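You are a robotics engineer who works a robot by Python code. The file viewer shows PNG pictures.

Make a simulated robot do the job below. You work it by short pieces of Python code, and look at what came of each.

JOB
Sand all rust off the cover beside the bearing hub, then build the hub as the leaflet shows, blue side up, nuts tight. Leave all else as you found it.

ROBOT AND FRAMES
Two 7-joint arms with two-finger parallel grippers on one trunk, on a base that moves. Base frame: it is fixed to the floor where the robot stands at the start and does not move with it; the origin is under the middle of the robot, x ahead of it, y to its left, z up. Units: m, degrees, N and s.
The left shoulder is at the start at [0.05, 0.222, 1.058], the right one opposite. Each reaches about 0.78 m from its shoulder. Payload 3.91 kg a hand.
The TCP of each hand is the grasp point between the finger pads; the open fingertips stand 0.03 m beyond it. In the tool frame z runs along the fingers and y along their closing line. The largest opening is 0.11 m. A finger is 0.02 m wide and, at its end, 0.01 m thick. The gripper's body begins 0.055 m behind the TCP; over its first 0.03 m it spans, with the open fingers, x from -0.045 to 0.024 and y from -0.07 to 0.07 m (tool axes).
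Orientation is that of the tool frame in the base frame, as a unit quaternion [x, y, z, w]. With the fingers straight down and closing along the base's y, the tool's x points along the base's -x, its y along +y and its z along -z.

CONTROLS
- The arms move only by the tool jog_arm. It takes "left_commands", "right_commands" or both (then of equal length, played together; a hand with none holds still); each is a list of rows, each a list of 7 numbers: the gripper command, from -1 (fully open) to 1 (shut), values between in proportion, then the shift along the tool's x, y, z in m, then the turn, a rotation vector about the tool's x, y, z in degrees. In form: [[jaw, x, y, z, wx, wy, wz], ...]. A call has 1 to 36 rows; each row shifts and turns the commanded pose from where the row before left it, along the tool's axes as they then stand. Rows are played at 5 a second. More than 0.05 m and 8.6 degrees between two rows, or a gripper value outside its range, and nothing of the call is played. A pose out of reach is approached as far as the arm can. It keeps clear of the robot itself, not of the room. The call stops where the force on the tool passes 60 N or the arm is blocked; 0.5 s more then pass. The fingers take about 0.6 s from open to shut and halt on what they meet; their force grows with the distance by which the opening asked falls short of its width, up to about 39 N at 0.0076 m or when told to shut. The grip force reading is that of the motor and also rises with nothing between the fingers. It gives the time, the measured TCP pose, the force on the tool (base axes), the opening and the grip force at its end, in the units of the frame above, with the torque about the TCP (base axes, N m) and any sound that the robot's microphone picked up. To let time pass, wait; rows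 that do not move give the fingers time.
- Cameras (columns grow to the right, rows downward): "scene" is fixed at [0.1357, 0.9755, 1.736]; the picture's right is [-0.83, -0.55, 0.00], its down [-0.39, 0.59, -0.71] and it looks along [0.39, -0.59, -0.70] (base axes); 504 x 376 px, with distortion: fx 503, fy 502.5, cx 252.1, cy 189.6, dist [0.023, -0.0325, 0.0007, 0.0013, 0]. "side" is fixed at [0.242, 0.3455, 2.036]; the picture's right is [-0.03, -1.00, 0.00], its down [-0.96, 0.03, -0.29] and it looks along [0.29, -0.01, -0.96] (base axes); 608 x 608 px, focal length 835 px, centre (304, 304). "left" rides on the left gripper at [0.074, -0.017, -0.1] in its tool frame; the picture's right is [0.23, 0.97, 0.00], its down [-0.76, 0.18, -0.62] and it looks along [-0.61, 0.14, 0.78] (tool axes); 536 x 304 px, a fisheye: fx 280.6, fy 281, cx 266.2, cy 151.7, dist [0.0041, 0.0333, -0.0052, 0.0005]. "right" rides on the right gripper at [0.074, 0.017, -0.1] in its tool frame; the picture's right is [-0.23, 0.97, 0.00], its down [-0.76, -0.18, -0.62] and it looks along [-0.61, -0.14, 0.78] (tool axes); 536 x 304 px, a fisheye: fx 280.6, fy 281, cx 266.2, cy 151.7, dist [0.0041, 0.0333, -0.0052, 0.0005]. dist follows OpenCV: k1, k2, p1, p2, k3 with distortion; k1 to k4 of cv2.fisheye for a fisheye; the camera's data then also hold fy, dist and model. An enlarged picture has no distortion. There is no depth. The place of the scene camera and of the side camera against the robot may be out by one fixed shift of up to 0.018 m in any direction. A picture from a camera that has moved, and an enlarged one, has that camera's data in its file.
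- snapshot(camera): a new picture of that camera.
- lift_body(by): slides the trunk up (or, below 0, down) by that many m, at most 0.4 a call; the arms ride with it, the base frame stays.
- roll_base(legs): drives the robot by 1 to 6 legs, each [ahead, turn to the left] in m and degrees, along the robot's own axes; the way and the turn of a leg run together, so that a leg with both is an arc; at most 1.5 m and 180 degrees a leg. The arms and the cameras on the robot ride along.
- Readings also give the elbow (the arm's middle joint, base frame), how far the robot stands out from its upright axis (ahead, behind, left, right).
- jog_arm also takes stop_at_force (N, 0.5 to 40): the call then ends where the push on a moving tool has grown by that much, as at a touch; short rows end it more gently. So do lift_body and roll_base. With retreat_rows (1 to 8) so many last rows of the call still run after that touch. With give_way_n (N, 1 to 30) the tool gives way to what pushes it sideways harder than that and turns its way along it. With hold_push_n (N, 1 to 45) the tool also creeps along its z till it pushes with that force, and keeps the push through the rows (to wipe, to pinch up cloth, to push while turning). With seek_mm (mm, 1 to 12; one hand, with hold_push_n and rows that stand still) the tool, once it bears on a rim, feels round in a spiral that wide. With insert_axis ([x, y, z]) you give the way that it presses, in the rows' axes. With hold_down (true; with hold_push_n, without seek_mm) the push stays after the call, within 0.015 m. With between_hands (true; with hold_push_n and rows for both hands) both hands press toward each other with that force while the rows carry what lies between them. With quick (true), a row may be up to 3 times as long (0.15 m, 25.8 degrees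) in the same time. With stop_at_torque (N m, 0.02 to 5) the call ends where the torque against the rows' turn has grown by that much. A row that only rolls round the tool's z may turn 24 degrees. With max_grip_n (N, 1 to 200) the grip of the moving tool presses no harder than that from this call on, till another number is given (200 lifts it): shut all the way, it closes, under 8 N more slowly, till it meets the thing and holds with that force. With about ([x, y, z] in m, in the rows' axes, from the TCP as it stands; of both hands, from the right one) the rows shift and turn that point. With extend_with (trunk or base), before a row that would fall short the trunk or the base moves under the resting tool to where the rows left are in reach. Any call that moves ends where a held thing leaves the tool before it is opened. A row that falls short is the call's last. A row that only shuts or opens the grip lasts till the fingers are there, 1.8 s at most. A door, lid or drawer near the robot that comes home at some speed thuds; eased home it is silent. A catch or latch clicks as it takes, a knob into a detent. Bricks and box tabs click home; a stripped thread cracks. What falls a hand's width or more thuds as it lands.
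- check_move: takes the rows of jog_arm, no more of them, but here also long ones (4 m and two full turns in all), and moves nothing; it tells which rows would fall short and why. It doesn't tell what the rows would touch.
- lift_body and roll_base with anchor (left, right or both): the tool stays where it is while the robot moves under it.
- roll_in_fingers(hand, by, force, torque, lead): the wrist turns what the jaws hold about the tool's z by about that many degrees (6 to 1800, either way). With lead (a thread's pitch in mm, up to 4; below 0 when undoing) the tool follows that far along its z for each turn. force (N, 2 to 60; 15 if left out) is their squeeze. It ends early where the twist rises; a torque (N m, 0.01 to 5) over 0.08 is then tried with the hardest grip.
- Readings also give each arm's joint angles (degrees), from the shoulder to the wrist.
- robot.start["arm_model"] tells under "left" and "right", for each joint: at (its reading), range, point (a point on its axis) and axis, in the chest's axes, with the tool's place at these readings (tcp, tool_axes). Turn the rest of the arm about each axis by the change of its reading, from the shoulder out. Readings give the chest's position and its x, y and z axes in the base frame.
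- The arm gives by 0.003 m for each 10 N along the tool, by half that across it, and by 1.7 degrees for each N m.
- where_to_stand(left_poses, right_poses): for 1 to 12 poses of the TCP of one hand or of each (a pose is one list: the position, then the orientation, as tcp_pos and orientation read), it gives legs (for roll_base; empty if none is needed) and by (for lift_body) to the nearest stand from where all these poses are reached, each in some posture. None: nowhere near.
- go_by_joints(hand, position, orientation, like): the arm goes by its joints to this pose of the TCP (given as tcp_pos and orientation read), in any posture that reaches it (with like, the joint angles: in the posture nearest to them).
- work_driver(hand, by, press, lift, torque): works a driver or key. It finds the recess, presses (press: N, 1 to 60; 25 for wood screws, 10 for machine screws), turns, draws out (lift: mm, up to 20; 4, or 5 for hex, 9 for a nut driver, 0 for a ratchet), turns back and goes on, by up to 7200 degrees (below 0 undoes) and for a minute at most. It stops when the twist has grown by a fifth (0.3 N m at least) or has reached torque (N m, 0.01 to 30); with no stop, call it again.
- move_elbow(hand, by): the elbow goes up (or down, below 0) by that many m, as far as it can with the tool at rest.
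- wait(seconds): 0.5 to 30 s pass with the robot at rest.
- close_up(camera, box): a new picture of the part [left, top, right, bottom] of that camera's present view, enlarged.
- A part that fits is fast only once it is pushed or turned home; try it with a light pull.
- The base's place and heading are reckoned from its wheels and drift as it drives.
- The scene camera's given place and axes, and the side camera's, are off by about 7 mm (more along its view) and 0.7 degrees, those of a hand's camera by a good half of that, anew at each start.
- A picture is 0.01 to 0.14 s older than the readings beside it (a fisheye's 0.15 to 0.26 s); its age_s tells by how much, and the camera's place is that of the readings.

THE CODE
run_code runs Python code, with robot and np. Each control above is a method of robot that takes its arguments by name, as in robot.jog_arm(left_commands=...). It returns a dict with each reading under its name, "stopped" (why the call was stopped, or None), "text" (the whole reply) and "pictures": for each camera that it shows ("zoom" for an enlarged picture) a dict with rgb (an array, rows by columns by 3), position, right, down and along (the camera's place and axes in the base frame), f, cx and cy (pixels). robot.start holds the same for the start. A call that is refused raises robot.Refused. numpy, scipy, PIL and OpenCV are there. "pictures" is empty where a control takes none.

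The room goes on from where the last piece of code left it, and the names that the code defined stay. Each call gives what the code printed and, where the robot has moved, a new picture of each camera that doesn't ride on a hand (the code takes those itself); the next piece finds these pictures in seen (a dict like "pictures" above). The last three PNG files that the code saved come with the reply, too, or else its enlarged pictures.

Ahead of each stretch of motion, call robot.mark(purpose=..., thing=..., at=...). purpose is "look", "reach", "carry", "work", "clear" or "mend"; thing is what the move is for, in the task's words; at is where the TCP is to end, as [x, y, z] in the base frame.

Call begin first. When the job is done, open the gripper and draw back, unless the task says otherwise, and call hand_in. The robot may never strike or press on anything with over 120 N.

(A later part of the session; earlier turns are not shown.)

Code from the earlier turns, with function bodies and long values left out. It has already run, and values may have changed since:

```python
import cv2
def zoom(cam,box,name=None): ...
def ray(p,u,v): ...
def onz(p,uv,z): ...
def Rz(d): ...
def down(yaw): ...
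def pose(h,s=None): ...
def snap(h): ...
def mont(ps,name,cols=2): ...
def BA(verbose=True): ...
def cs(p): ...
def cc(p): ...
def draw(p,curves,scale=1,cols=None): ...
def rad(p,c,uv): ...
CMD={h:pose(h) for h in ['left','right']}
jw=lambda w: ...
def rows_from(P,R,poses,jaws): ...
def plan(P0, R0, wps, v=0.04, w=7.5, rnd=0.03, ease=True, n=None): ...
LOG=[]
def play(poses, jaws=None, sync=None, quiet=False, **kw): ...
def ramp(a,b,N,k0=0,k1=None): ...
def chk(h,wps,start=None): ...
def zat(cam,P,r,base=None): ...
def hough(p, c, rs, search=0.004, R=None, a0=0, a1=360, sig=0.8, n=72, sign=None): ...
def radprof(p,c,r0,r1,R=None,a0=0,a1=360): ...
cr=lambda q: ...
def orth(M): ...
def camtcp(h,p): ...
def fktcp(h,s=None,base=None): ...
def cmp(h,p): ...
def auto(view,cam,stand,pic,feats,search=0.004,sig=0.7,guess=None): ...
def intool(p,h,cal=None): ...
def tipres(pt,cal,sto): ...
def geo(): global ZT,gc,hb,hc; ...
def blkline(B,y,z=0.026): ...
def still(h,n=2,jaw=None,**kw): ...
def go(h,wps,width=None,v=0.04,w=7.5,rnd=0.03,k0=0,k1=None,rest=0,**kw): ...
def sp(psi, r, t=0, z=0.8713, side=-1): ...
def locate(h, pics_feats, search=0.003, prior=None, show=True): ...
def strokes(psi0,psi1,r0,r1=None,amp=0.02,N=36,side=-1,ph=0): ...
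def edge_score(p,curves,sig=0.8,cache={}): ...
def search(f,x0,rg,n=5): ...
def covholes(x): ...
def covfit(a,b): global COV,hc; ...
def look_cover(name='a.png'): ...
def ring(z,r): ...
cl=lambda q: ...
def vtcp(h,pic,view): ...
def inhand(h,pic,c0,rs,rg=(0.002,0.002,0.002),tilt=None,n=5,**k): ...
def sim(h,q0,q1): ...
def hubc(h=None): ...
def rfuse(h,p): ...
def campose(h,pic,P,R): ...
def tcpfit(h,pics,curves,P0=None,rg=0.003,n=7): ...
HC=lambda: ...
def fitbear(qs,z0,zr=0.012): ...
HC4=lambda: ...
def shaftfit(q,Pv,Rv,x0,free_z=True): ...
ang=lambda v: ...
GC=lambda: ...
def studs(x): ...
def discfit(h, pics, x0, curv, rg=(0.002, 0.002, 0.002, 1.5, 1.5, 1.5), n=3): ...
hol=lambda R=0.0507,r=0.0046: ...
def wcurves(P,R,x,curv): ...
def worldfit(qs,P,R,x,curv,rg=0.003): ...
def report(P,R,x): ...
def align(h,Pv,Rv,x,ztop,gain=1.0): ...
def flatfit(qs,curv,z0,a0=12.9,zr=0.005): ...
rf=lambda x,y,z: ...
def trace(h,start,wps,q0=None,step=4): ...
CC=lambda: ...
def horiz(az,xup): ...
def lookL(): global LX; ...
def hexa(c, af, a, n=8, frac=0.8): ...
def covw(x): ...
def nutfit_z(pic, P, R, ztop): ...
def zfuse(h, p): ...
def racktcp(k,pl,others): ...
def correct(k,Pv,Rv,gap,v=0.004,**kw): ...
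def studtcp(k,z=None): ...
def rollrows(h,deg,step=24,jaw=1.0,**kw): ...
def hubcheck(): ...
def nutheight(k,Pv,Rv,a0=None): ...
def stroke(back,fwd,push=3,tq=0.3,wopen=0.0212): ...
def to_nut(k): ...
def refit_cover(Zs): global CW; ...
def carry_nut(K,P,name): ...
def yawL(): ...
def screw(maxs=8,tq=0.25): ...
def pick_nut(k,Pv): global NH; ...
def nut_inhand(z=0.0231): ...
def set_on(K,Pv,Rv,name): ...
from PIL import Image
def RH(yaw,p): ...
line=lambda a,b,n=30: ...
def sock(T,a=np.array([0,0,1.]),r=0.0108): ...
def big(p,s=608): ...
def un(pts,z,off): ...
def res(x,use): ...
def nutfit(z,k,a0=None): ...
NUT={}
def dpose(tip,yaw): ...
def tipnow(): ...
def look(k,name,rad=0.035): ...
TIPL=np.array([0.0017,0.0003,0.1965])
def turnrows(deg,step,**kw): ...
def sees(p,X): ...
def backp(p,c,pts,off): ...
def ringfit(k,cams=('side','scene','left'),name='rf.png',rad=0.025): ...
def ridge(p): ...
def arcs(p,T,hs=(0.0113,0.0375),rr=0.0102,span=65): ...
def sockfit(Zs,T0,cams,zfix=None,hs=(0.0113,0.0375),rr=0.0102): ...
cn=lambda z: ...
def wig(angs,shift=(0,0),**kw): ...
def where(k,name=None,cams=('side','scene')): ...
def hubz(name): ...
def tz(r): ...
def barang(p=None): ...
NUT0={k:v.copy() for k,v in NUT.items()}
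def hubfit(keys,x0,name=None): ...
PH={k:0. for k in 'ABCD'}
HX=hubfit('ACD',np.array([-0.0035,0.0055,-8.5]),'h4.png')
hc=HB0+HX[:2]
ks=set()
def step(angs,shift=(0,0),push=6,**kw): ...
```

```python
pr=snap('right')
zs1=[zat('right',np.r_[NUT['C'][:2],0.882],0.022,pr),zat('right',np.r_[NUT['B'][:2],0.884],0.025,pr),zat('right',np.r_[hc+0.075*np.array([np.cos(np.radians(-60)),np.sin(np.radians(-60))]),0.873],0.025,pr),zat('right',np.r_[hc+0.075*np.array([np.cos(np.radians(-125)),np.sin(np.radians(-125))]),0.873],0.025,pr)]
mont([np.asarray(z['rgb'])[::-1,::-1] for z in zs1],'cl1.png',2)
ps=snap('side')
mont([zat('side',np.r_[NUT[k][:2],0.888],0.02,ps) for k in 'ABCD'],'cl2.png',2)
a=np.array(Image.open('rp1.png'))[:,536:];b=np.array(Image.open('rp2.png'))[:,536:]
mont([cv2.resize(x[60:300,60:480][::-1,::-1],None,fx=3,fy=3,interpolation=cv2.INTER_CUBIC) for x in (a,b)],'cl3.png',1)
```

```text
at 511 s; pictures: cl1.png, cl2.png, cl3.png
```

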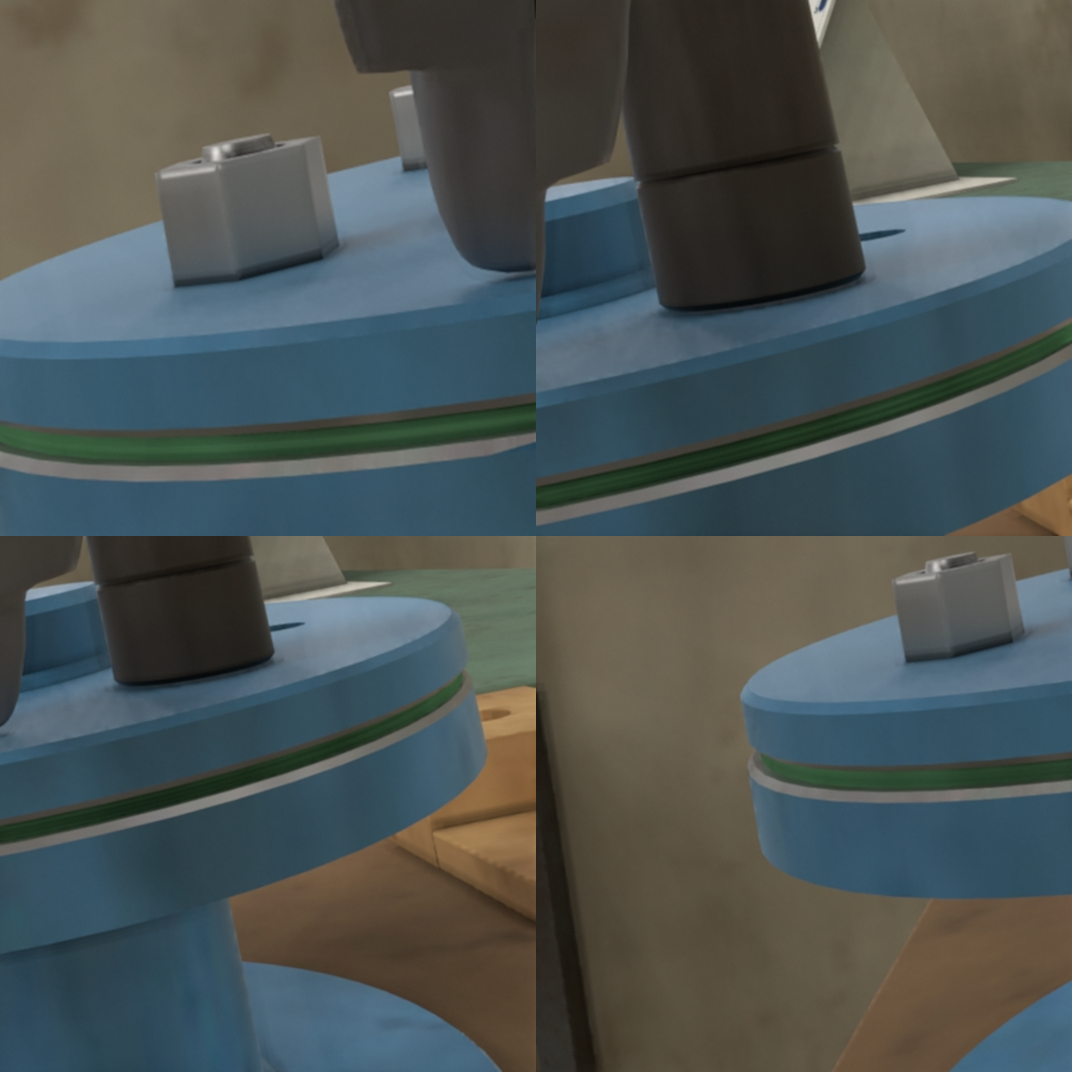

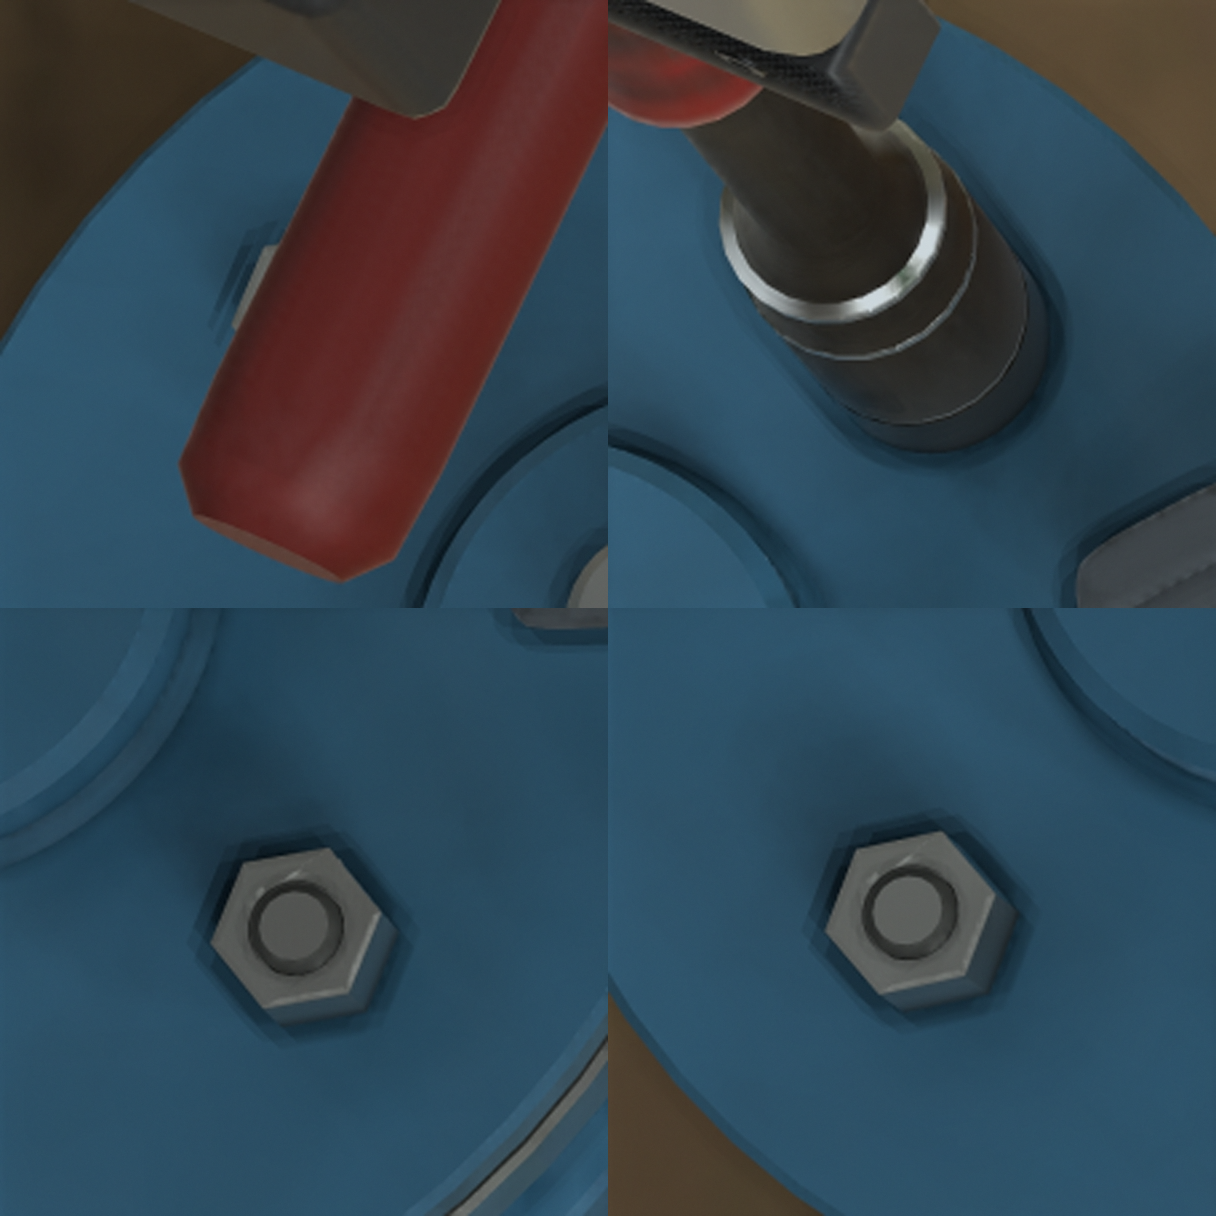

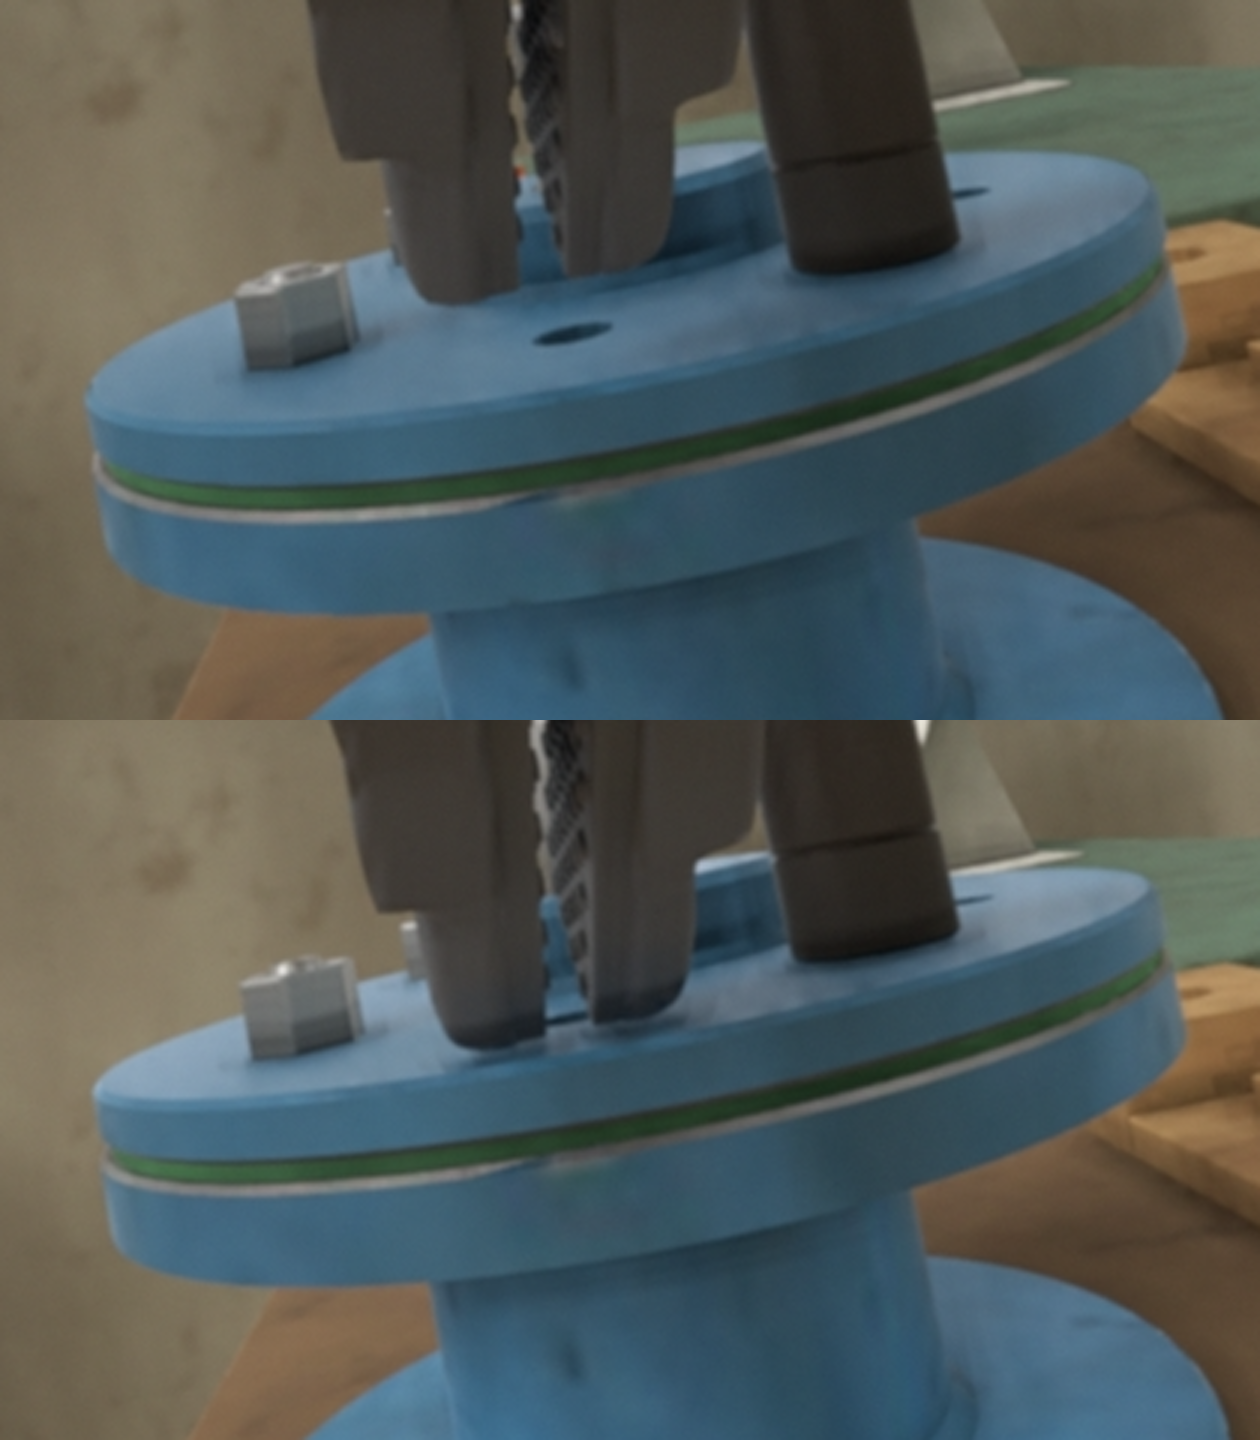

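```python
YAW_OFF=tipnow()[1];print('yaw at lift',YAW_OFF,barang())
robot.mark(purpose='work',thing='nut (draw the nut driver off for a new stroke)',at=[float(v) for v in pose('left')[0]+[0,0,0.022]])
P0,R0=CMD['left'];Pm=pose('left')[0]
r=go('left',[(P0+[0,0,0.024],R0)],v=0.006,rest=3,stop_at_force=25)
print(tipnow(),barang())
pr=snap('right');ps=snap('side')
z1=zat('right',np.r_[NUT['B'][:2],0.89],0.025,pr);z2=zat('right',np.r_[NUT['C'][:2],0.89],0.025,pr);z3=zat('side',np.r_[NUT['B'][:2],0.888],0.02,ps);z4=zat('left',np.r_[NUT['B'][:2],0.888],0.03)
mont([np.asarray(z1['rgb'])[::-1,::-1],np.asarray(z2['rgb'])[::-1,::-1],z3,z4],'cl4.png',2)
lf=zoom('side',[95,150,215,245]);lf2=zoom('side',[190,120,380,230]);mont([lf,lf2],'lf.png',2)
```

```text
yaw at lift 156.23665500732744 (np.float64(0.7), np.float64(-1.6))
left at [0.5046 0.548  1.0787] err mm [ -1.7   1.  -23.8] deg [-0.63  0.75  0.14] F [-1.0, -2.4, -2.9] T [-0.16, 0.25, 0.19] w 0.0172 39.2 q [89.9, 32.0, -77.3, 106.8, 94.3, -101.8, -164.3]
{"left joints allow a turn about the tool's z of": [0.0, -340.0], 'stops so far': '1, the hardest at 84 N', 'stopped in row 5 (left hand)': "the force on the tool changed by as much as was asked; the commanded pose now lies on the row's line, as far along as the tool got"}
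STOPPED stopped in row 5 (left hand): the force on the tool changed by as much as was asked; the commanded pose now lies on the row's line, as far along as the tool got
(array([0.5051, 0.5444, 0.8822]), np.float64(155.98696993803267), array([-0.28, -0.76])) (np.float64(1.4), np.float64(-3.6))
at 512 s; pictures: scene, side, cl4.png, lf.png
```

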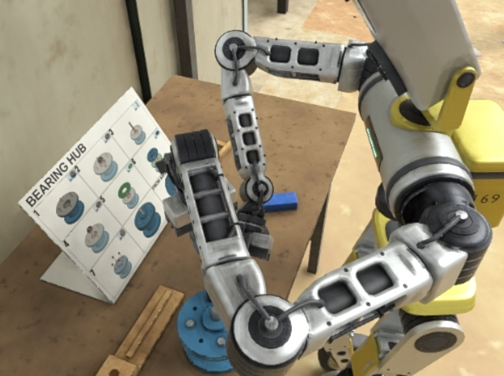

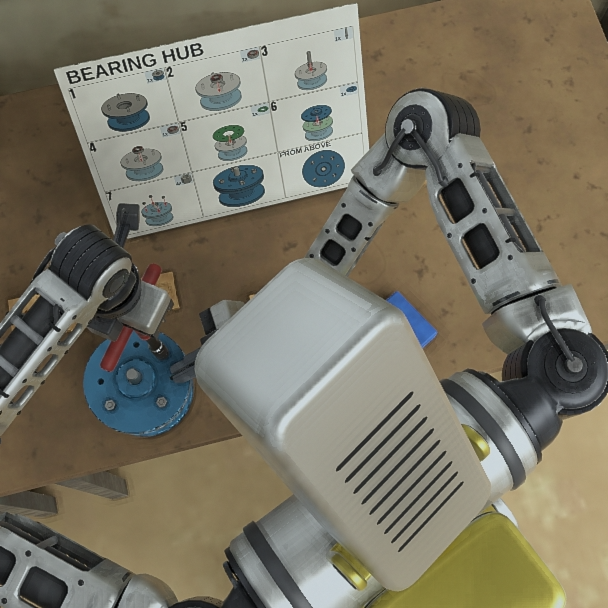

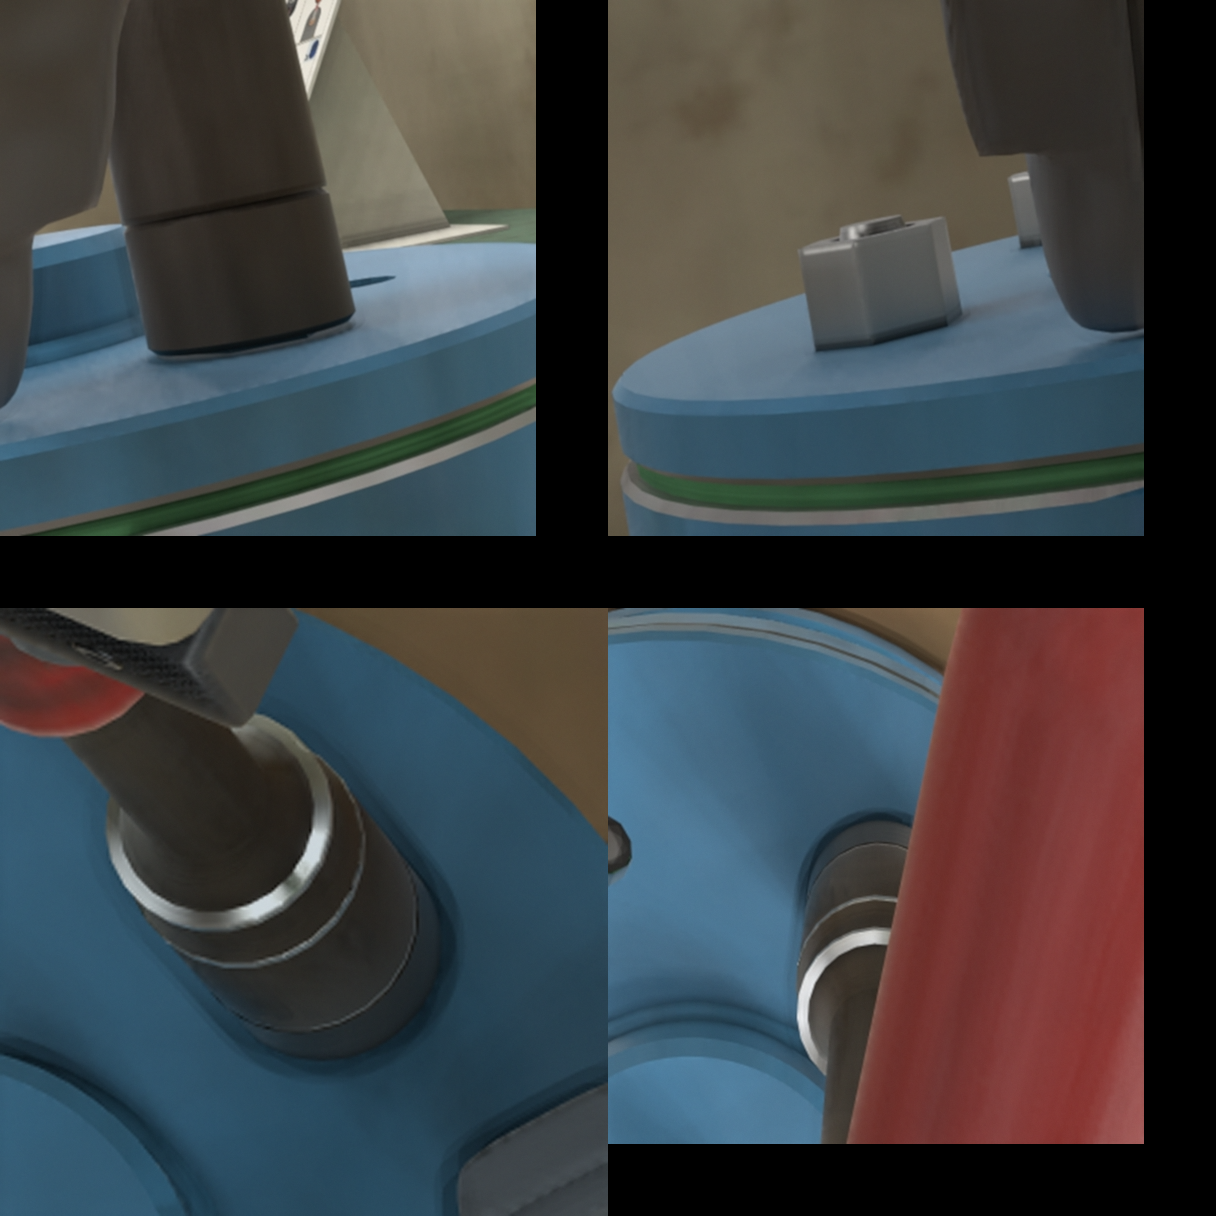

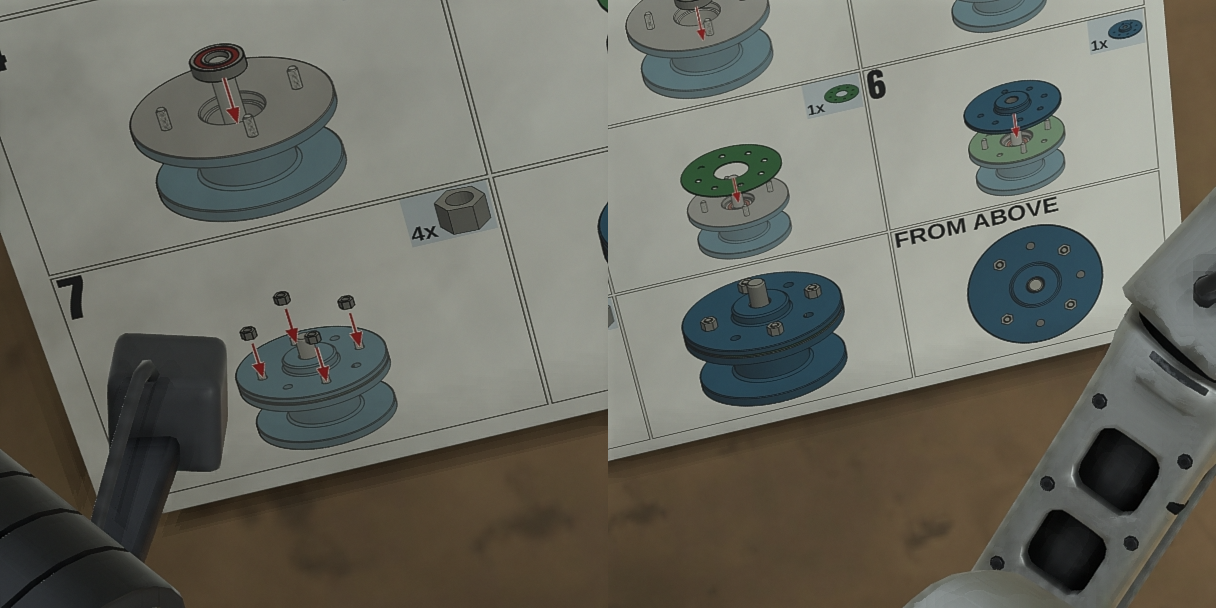

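```python
robot.mark(purpose='mend',thing='nut driver (free it from the nut)',at=[float(v) for v in pose('left')[0]+[0,0,0.022]])
def step2(angs,shift=(0,0,0),**kw):
    P,R=CMD['left'];T=P+R@TIPL;n=len(angs)
    ps_=[(T+np.array(shift)*(i+1)/n-R@Rz(a)@TIPL,R@Rz(a)) for i,a in enumerate(angs)]
    import io,contextlib
    with contextlib.redirect_stdout(io.StringIO()): r=play({'left':ps_},quiet=True,**kw)
    ex=[l for l in r['text'].split('\n') if l.split(':')[0][:60] not in ks]
    print('yaw',round(tipnow()[1],1),'z',r['left_tcp_pos'][2],'T',r['left_ft_torque'],'F',r['left_contact_force'],'w',r['left_gripper_width'],'bar',[float(v) for v in barang()],'R',r['right_contact_force'],r['stopped'] or '',ex or '')
    return r
r=step2((-1,-2),(-0.0005,-0.0012,0.003))
for i in range(4):
    if r['left_tcp_pos'][2]>1.0805 and r['left_contact_force'][2]>-5: break
    r=step2((-1.5,-3))
    if tz(r)<-0.5: break
```

```text
yaw 157.4 z 1.0812 T [-0.25, 0.33, 0.06] F [-1.5, -0.8, -1.7] w 0.0171 bar [1.6, -3.4] R [-0.1, 0.8, 0.1]
at 513 s; pictures: scene, side
```

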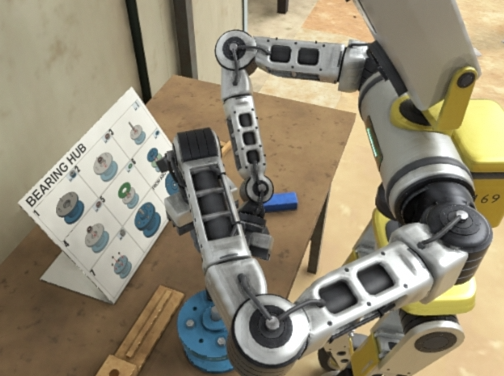

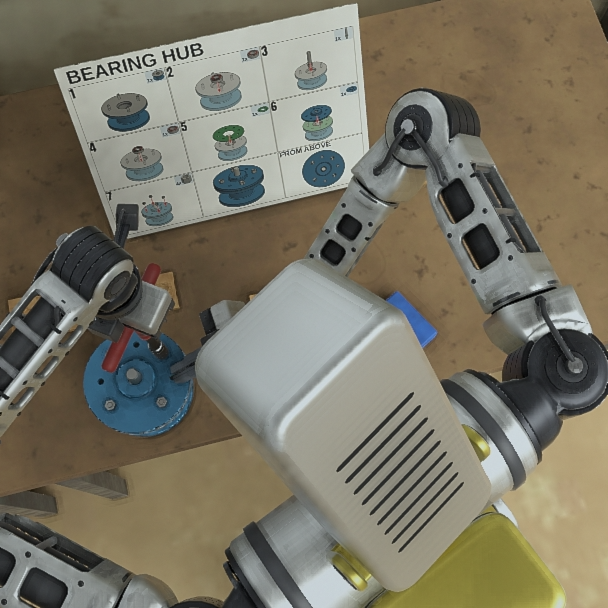

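```python
CMD['right']=pose('right')
r=step2((0,0,0,0,0,0),(0,0,0.021),stop_at_force=15)
if not r['stopped']: r=step2((0,0))
def closeups(k,name):
    pr=snap('right');ps=snap('side')
    z1=zat('right',np.r_[NUT[k][:2],0.89],0.025,pr);z2=zat('right',np.r_[NUT['C'][:2],0.89],0.025,pr);z3=zat('side',np.r_[NUT[k][:2],0.888],0.02,ps);z4=zat('left',np.r_[NUT[k][:2],0.888],0.03)
    mont([np.asarray(z1['rgb'])[::-1,::-1],np.asarray(z2['rgb'])[::-1,::-1],z3,z4],name,2);return z1,z2,z3,z4
ZB=closeups('B','cl5.png')
```

```text
yaw 157.4 z 1.1018 T [0.01, -0.02, -0.02] F [-0.4, -0.5, -1.8] w 0.0171 bar [1.5, -1.3] R [-0.1, 0.0, 0.2]  
yaw 157.4 z 1.1022 T [-0.05, 0.01, -0.01] F [0.3, 0.4, -2.6] w 0.0171 bar [1.3, -1.2] R [0.8, 1.1, 0.1]
at 516 s; pictures: scene, side, cl5.png
```

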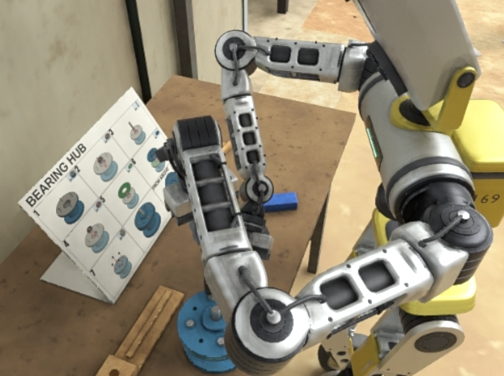

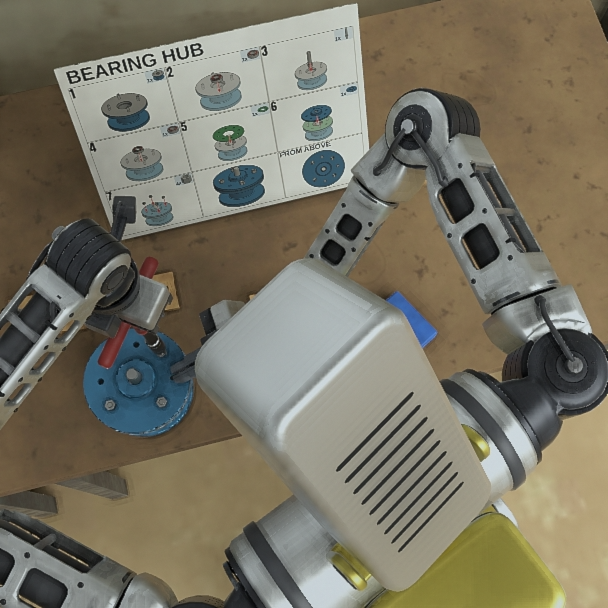

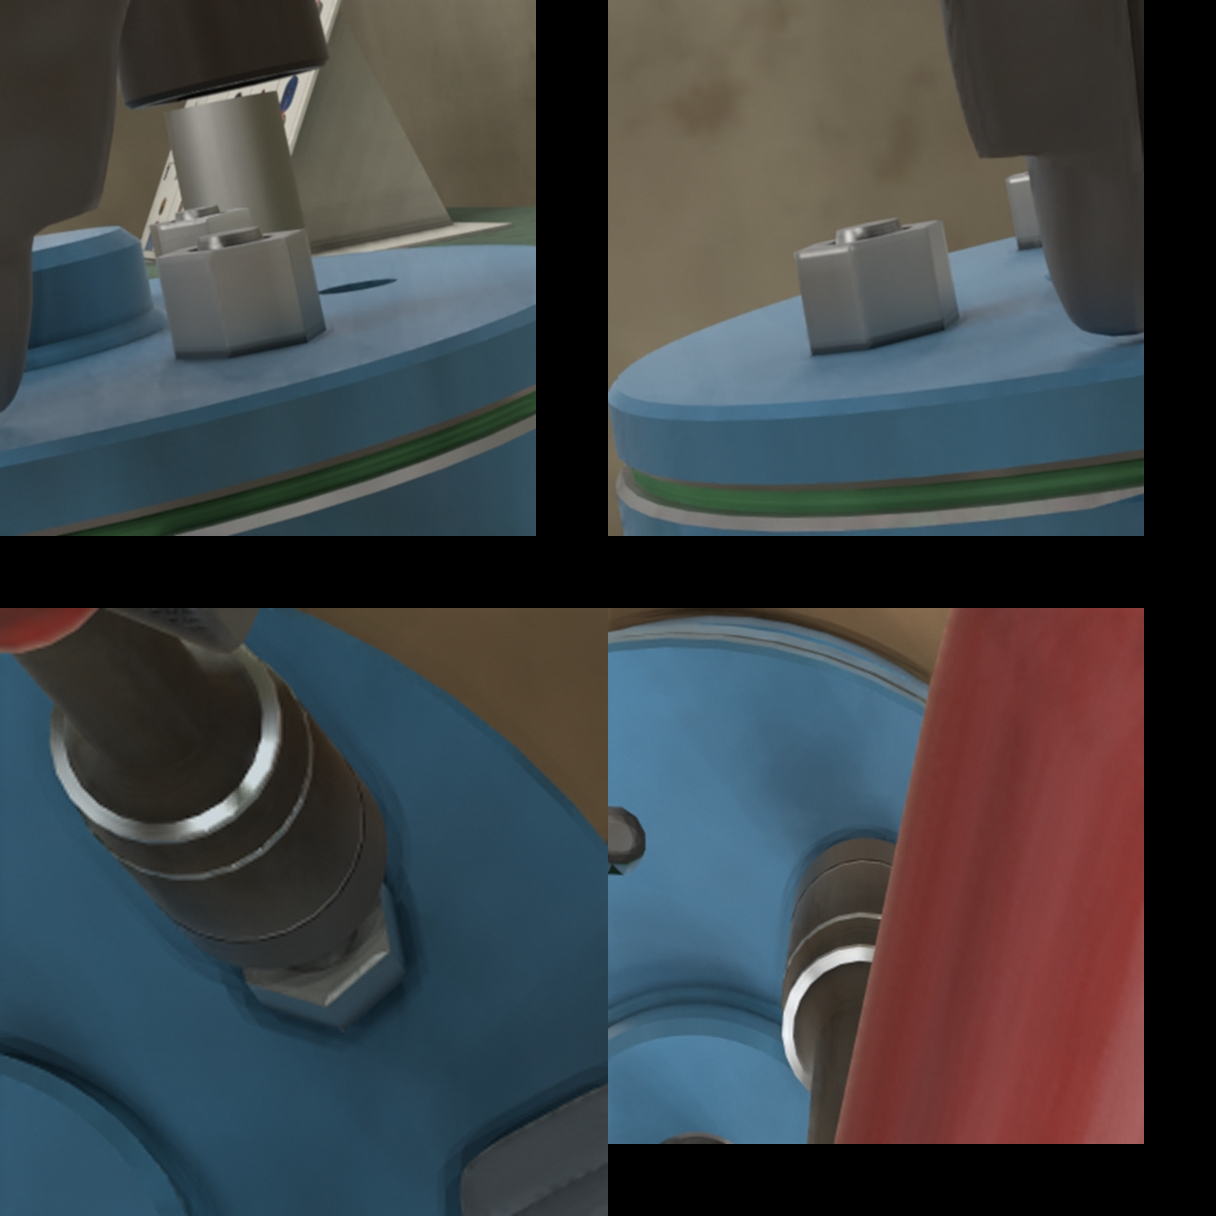

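```python
HX=hubfit('CD',HX+[-0.0008,0,-1.2])
pB=np.array([onz(cs(ZB[2]),(u,v-608),0.8885)[:2] for u,v in [(245,970),(326,1006),(388,952)]]);d=pB-NUT['B'][:2]
print('B corners',np.round(np.degrees(np.arctan2(d[:,1],d[:,0]))%60,1),np.round(np.linalg.norm(d,axis=1),4),'edges',np.round(np.degrees(np.arctan2(*(np.diff(pB,axis=0).T[::-1])))%60,1))
x=where('B','w2.png');Pl_,Rl_=pose('left');print('TIPL now',Rl_.T@(x-Pl_),'was',TIPL)
# nut heights from the right camera
for k,z,pts in [('B',ZB[0],[(212,262),(230,357)]),('C',ZB[1],[(847-608,251),(864-608,346)])]:
    q=cr(z);uv=[(535-u,535-v) for u,v in pts];d0=np.linalg.norm(np.r_[NUT[k][:2],0.884]-q['position'])-0.007
    a=ray(q,*uv[0])[1];b=ray(q,*uv[1])[1];print(k,'dist',round(d0,4),'height',round(np.arccos(a@b/np.linalg.norm(a)/np.linalg.norm(b))*d0*1000,2))
mont([cv2.resize(np.asarray(z['rgb'])[::-1,::-1][180:380,140:370],None,fx=4,fy=4,interpolation=cv2.INTER_CUBIC) for z in ZB[:2]],'cl6.png',2)
```

```text
hub shift mm [-4.   5.2] turn -10.01 score 5.25
B corners [ 4.8 12.8 10.9] [0.0069 0.0074 0.0074] edges [ 5.4 12.4]
vision tip [0.5079 0.5464 0.9077] 4.68 off [1.74 1.2 ]
TIPL now [-0.0005  0.0009  0.1945] was [0.0017 0.0003 0.1965]
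B dist 0.155 height 8.92
C dist 0.1665 height 8.94
at 516 s; pictures: w2.png, cl6.png
```

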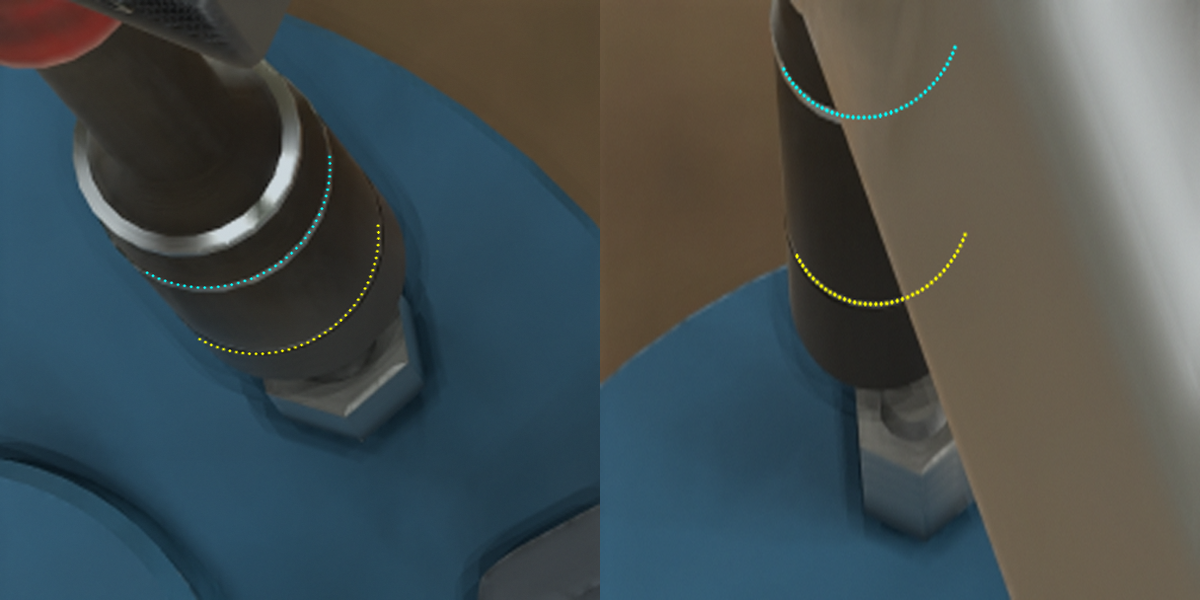

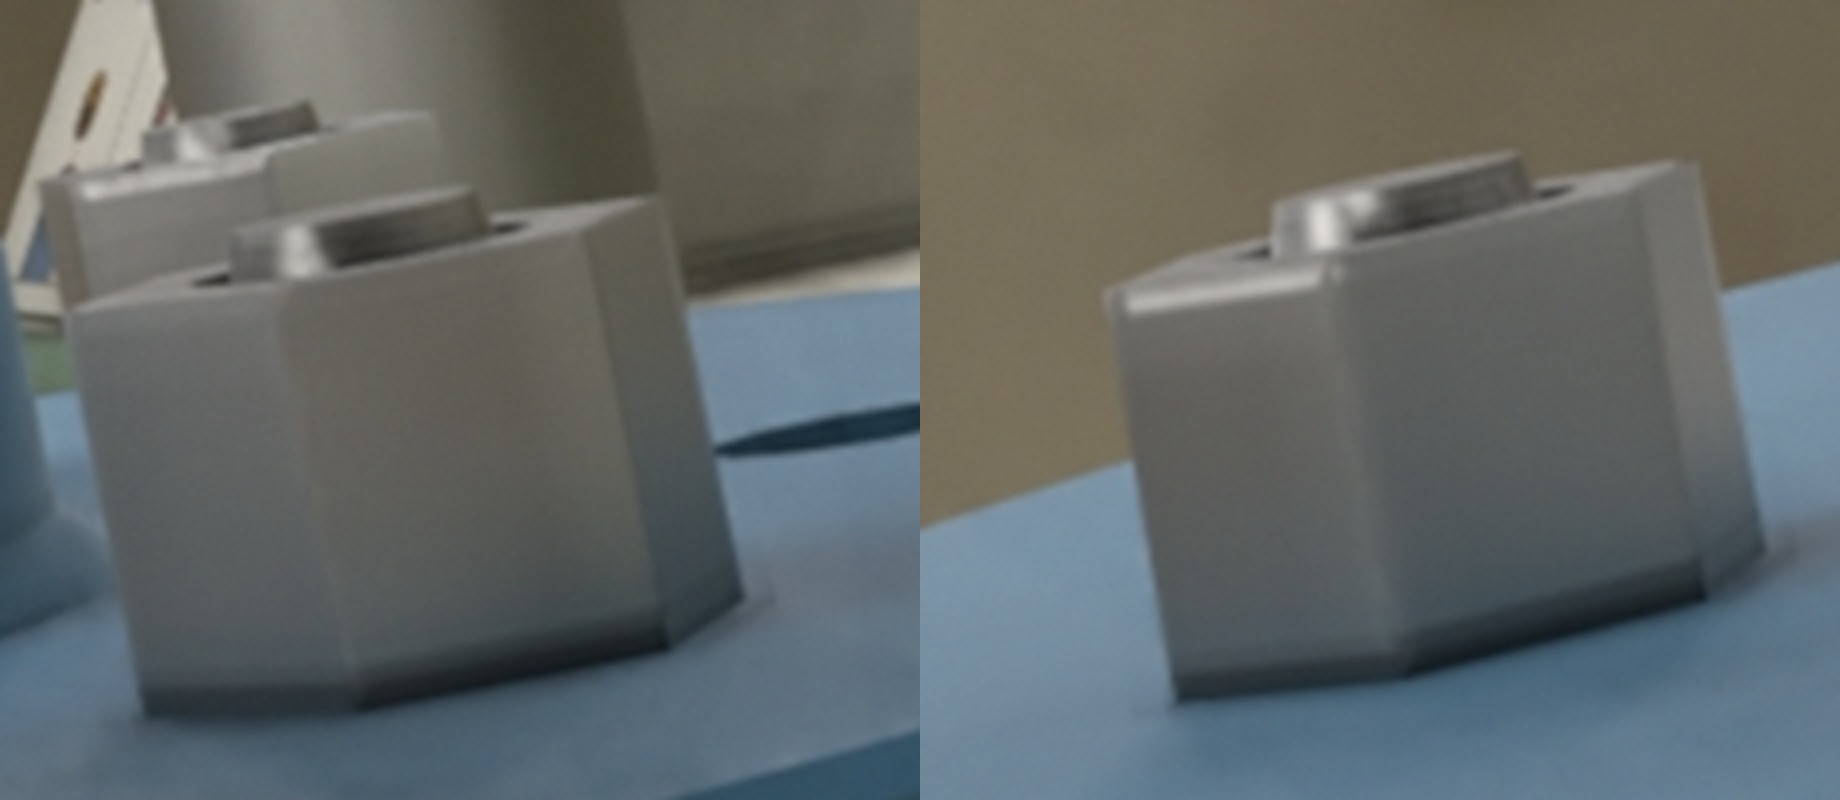

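```python
TIPL=np.array([0.0,0.0008,0.195]);OFFN=np.array([-0.00055,-0.0001])
PH['B']=9.0-(NUT0['B'][2]+HX[2]);NUT['B'][2]=9.0
tB=np.r_[NUT['B'][:2]+OFFN,0.8975]
robot.mark(purpose='work',thing='nut (set the nut driver on it for a new stroke)',at=[float(v) for v in dpose(tB,-81.5)[0]])
P0,R0=CMD['left'];T0=P0+R0@TIPL;Tm=x.copy();dlt=T0-Tm;print('cmd-true',dlt)
ya=157.4
ps_=[]
for i,s in enumerate([0.06,0.2,0.38,0.56,0.74,0.88,0.97,1,1,1]):
    R=down(ya+s*121.1);T=T0+(tB+dlt-T0)*s;ps_.append((T-R@TIPL,R))
r=play({'left':ps_});print(tipnow())
x=where('B','w3.png')
```

```text
cmd-true [-0.0051 -0.003   0.    ]
left at [0.5009 0.5434 1.0924] err mm [ 1.2  1.4 -0.1] deg [ 0.78 -0.67 -0.63] F [0.9, 0.0, -3.0] T [0.01, 0.03, -0.02] w 0.0171 39.0 q [99.5, 32.6, -85.5, 108.5, 99.6, -96.5, -41.0]
{'left_mean force': [0.18, -0.51, -2.08], 'right_mean force': [-0.37, -0.12, 0.08], "left joints allow a turn about the tool's z of": [130.0, -240.0], 'stops so far': '1, the hardest at 84 N'}
(array([0.504 , 0.5462, 0.8974]), np.float64(-82.13011615999507), array([0.68, 0.78]))
vision tip [0.5037 0.5471 0.897 ] 6.15 off [-2.48  1.86]
at 518 s; pictures: scene, side, w3.png
```

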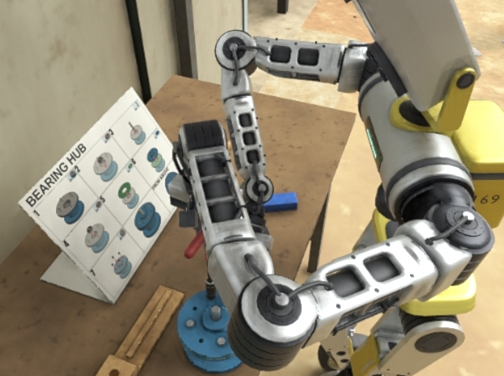

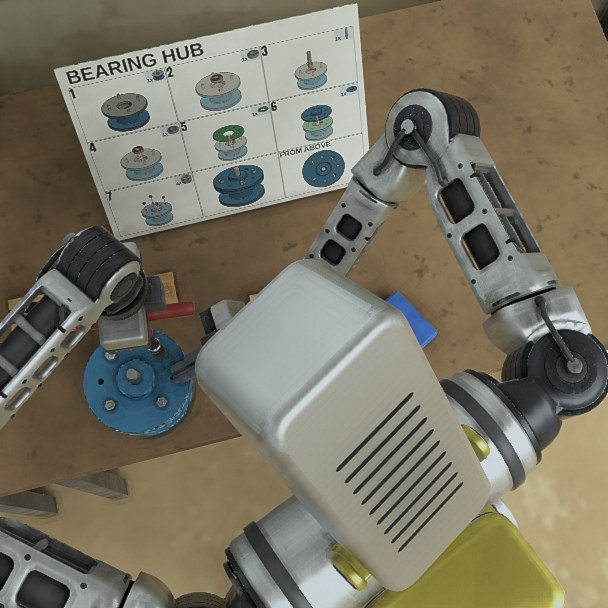

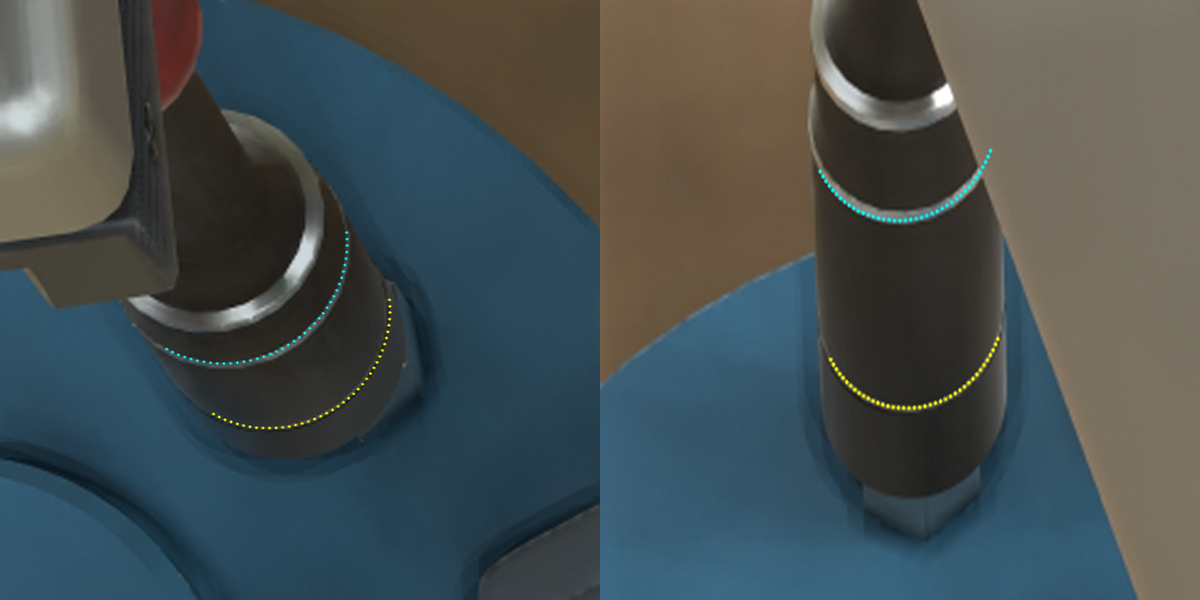

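```python
Pl_,Rl_=pose('left');print('TIPL vis',Rl_.T@(x-Pl_))
def aim(x,k,z,yaw,extra=None,rest=2):
    # x: true tip now; stand the hand upright and put the tip over nut k
    Pm,Rm=pose('left');CMD['left']=(Pm,Rm);tl=Rm.T@(x-Pm);R=down(yaw)
    tgt=np.r_[NUT[k][:2]+OFFN,z]-R@tl
    ps_=plan(Pm,Rm,[(tgt,R)],0.003,3);d={'left':ps_+[ps_[-1]]*rest}
    if extra: d.update(extra)
    return play(d)
Pr0,Rr0=CMD['right']
r=aim(x,'B',0.8945,-81.5,{'right':plan(Pr0,Rr0,[(Pr0-[0,0,0.0055],Rr0)],0.002,3)});print(tipnow())
x=where('B','w4.png')
```

```text
TIPL vis [0.001  0.0006 0.1954]
left at [0.5041 0.5447 1.0892] err mm [-1.1  0.6 -0.7] deg [-0.15 -0.17 -0.22] F [-0.1, 0.3, -3.0] T [0.01, -0.01, 0.05] w 0.0171 38.5 q [98.9, 32.1, -85.4, 106.9, 100.0, -96.4, -41.6]
right at [0.4797 0.4995 0.9053] err mm [-0.4  1.2  3.8] deg [ 0.66  0.03 -0.03] F [-0.5, 0.3, 13.8] T [0.28, 0.13, 0.08] w 0.0033 0.1 q [92.6, 17.1, -134.5, 114.9, -24.7, -25.8, 114.2]
{"left joints allow a turn about the tool's z of": [130.0, -240.0], "right joints allow a turn about the tool's z of": [210.0, -310.0], 'stops so far': '1, the hardest at 84 N'}
(array([0.5055, 0.5443, 0.8942]), np.float64(-81.72503979852566), array([ 0.17, -0.15]))
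vision tip [0.5055 0.5438 0.895 ] 6.02 off [-0.69 -1.43]
at 519 s; pictures: scene, side, w4.png
```

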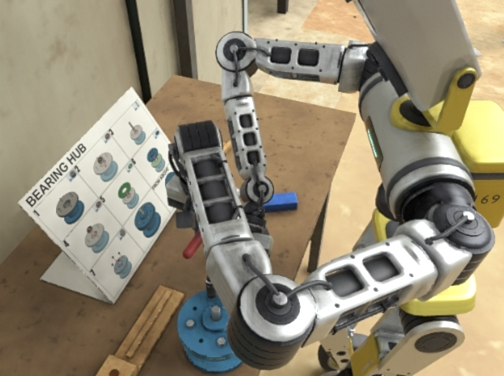

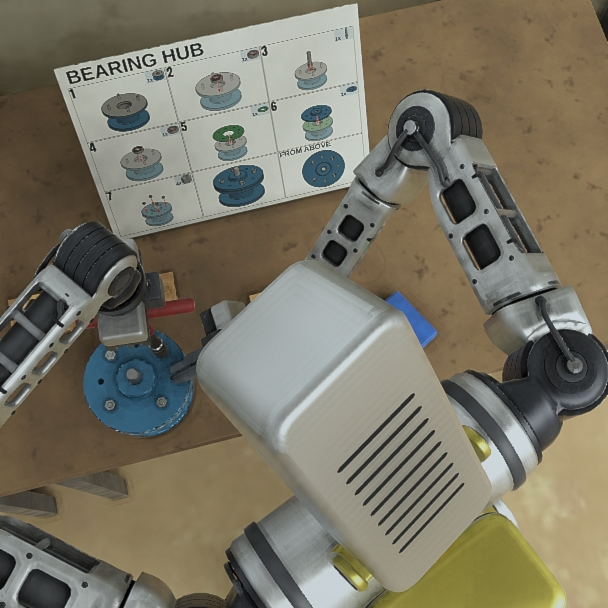

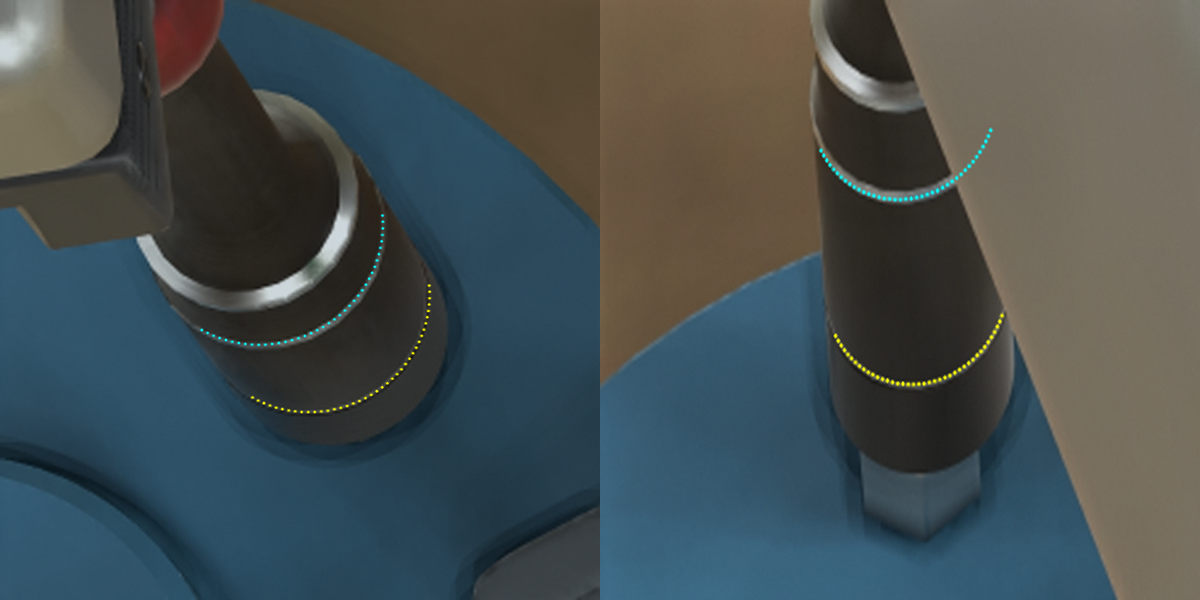

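```python
TIPL=np.array([0.0007,0.0006,0.195])
def seat(x,k,angs=(0,-2,-4,-2,0,2,4,2,0,0),push=7):
    d=NUT[k][:2]+OFFN-x[:2]
    P0,R0=CMD['left']
    play({'left':[(P0+np.r_[d,0],R0),(P0+np.r_[d,-0.001],R0)]},quiet=True)
    r=step(angs,push=push,stop_at_torque=0.4)
    CMD['left']=(np.r_[CMD['left'][0][:2],r['left_tcp_pos'][2]],CMD['left'][1])
    return r
r=seat(x,'B');print(tipnow())
x=where('B','w5.png')
```

```text
{"left joints allow a turn about the tool's z of": [130.0, -240.0], 'stops so far': '1, the hardest at 84 N'}
yaw -81.6 z 1.0875 T [-0.05, 0.02, -0.01] F [-1.0, -1.4, 4.7] w 0.0171 bar [1.7, -2.8] R [0.1, -0.4, 12.7]  
(array([0.5044, 0.5444, 0.8925]), np.float64(-81.56457945211227), array([ 0.51, -0.29]))
vision tip [0.5055 0.5446 0.8917] 5.87 off [-0.61 -0.62]
at 522 s; pictures: scene, side, w5.png
```

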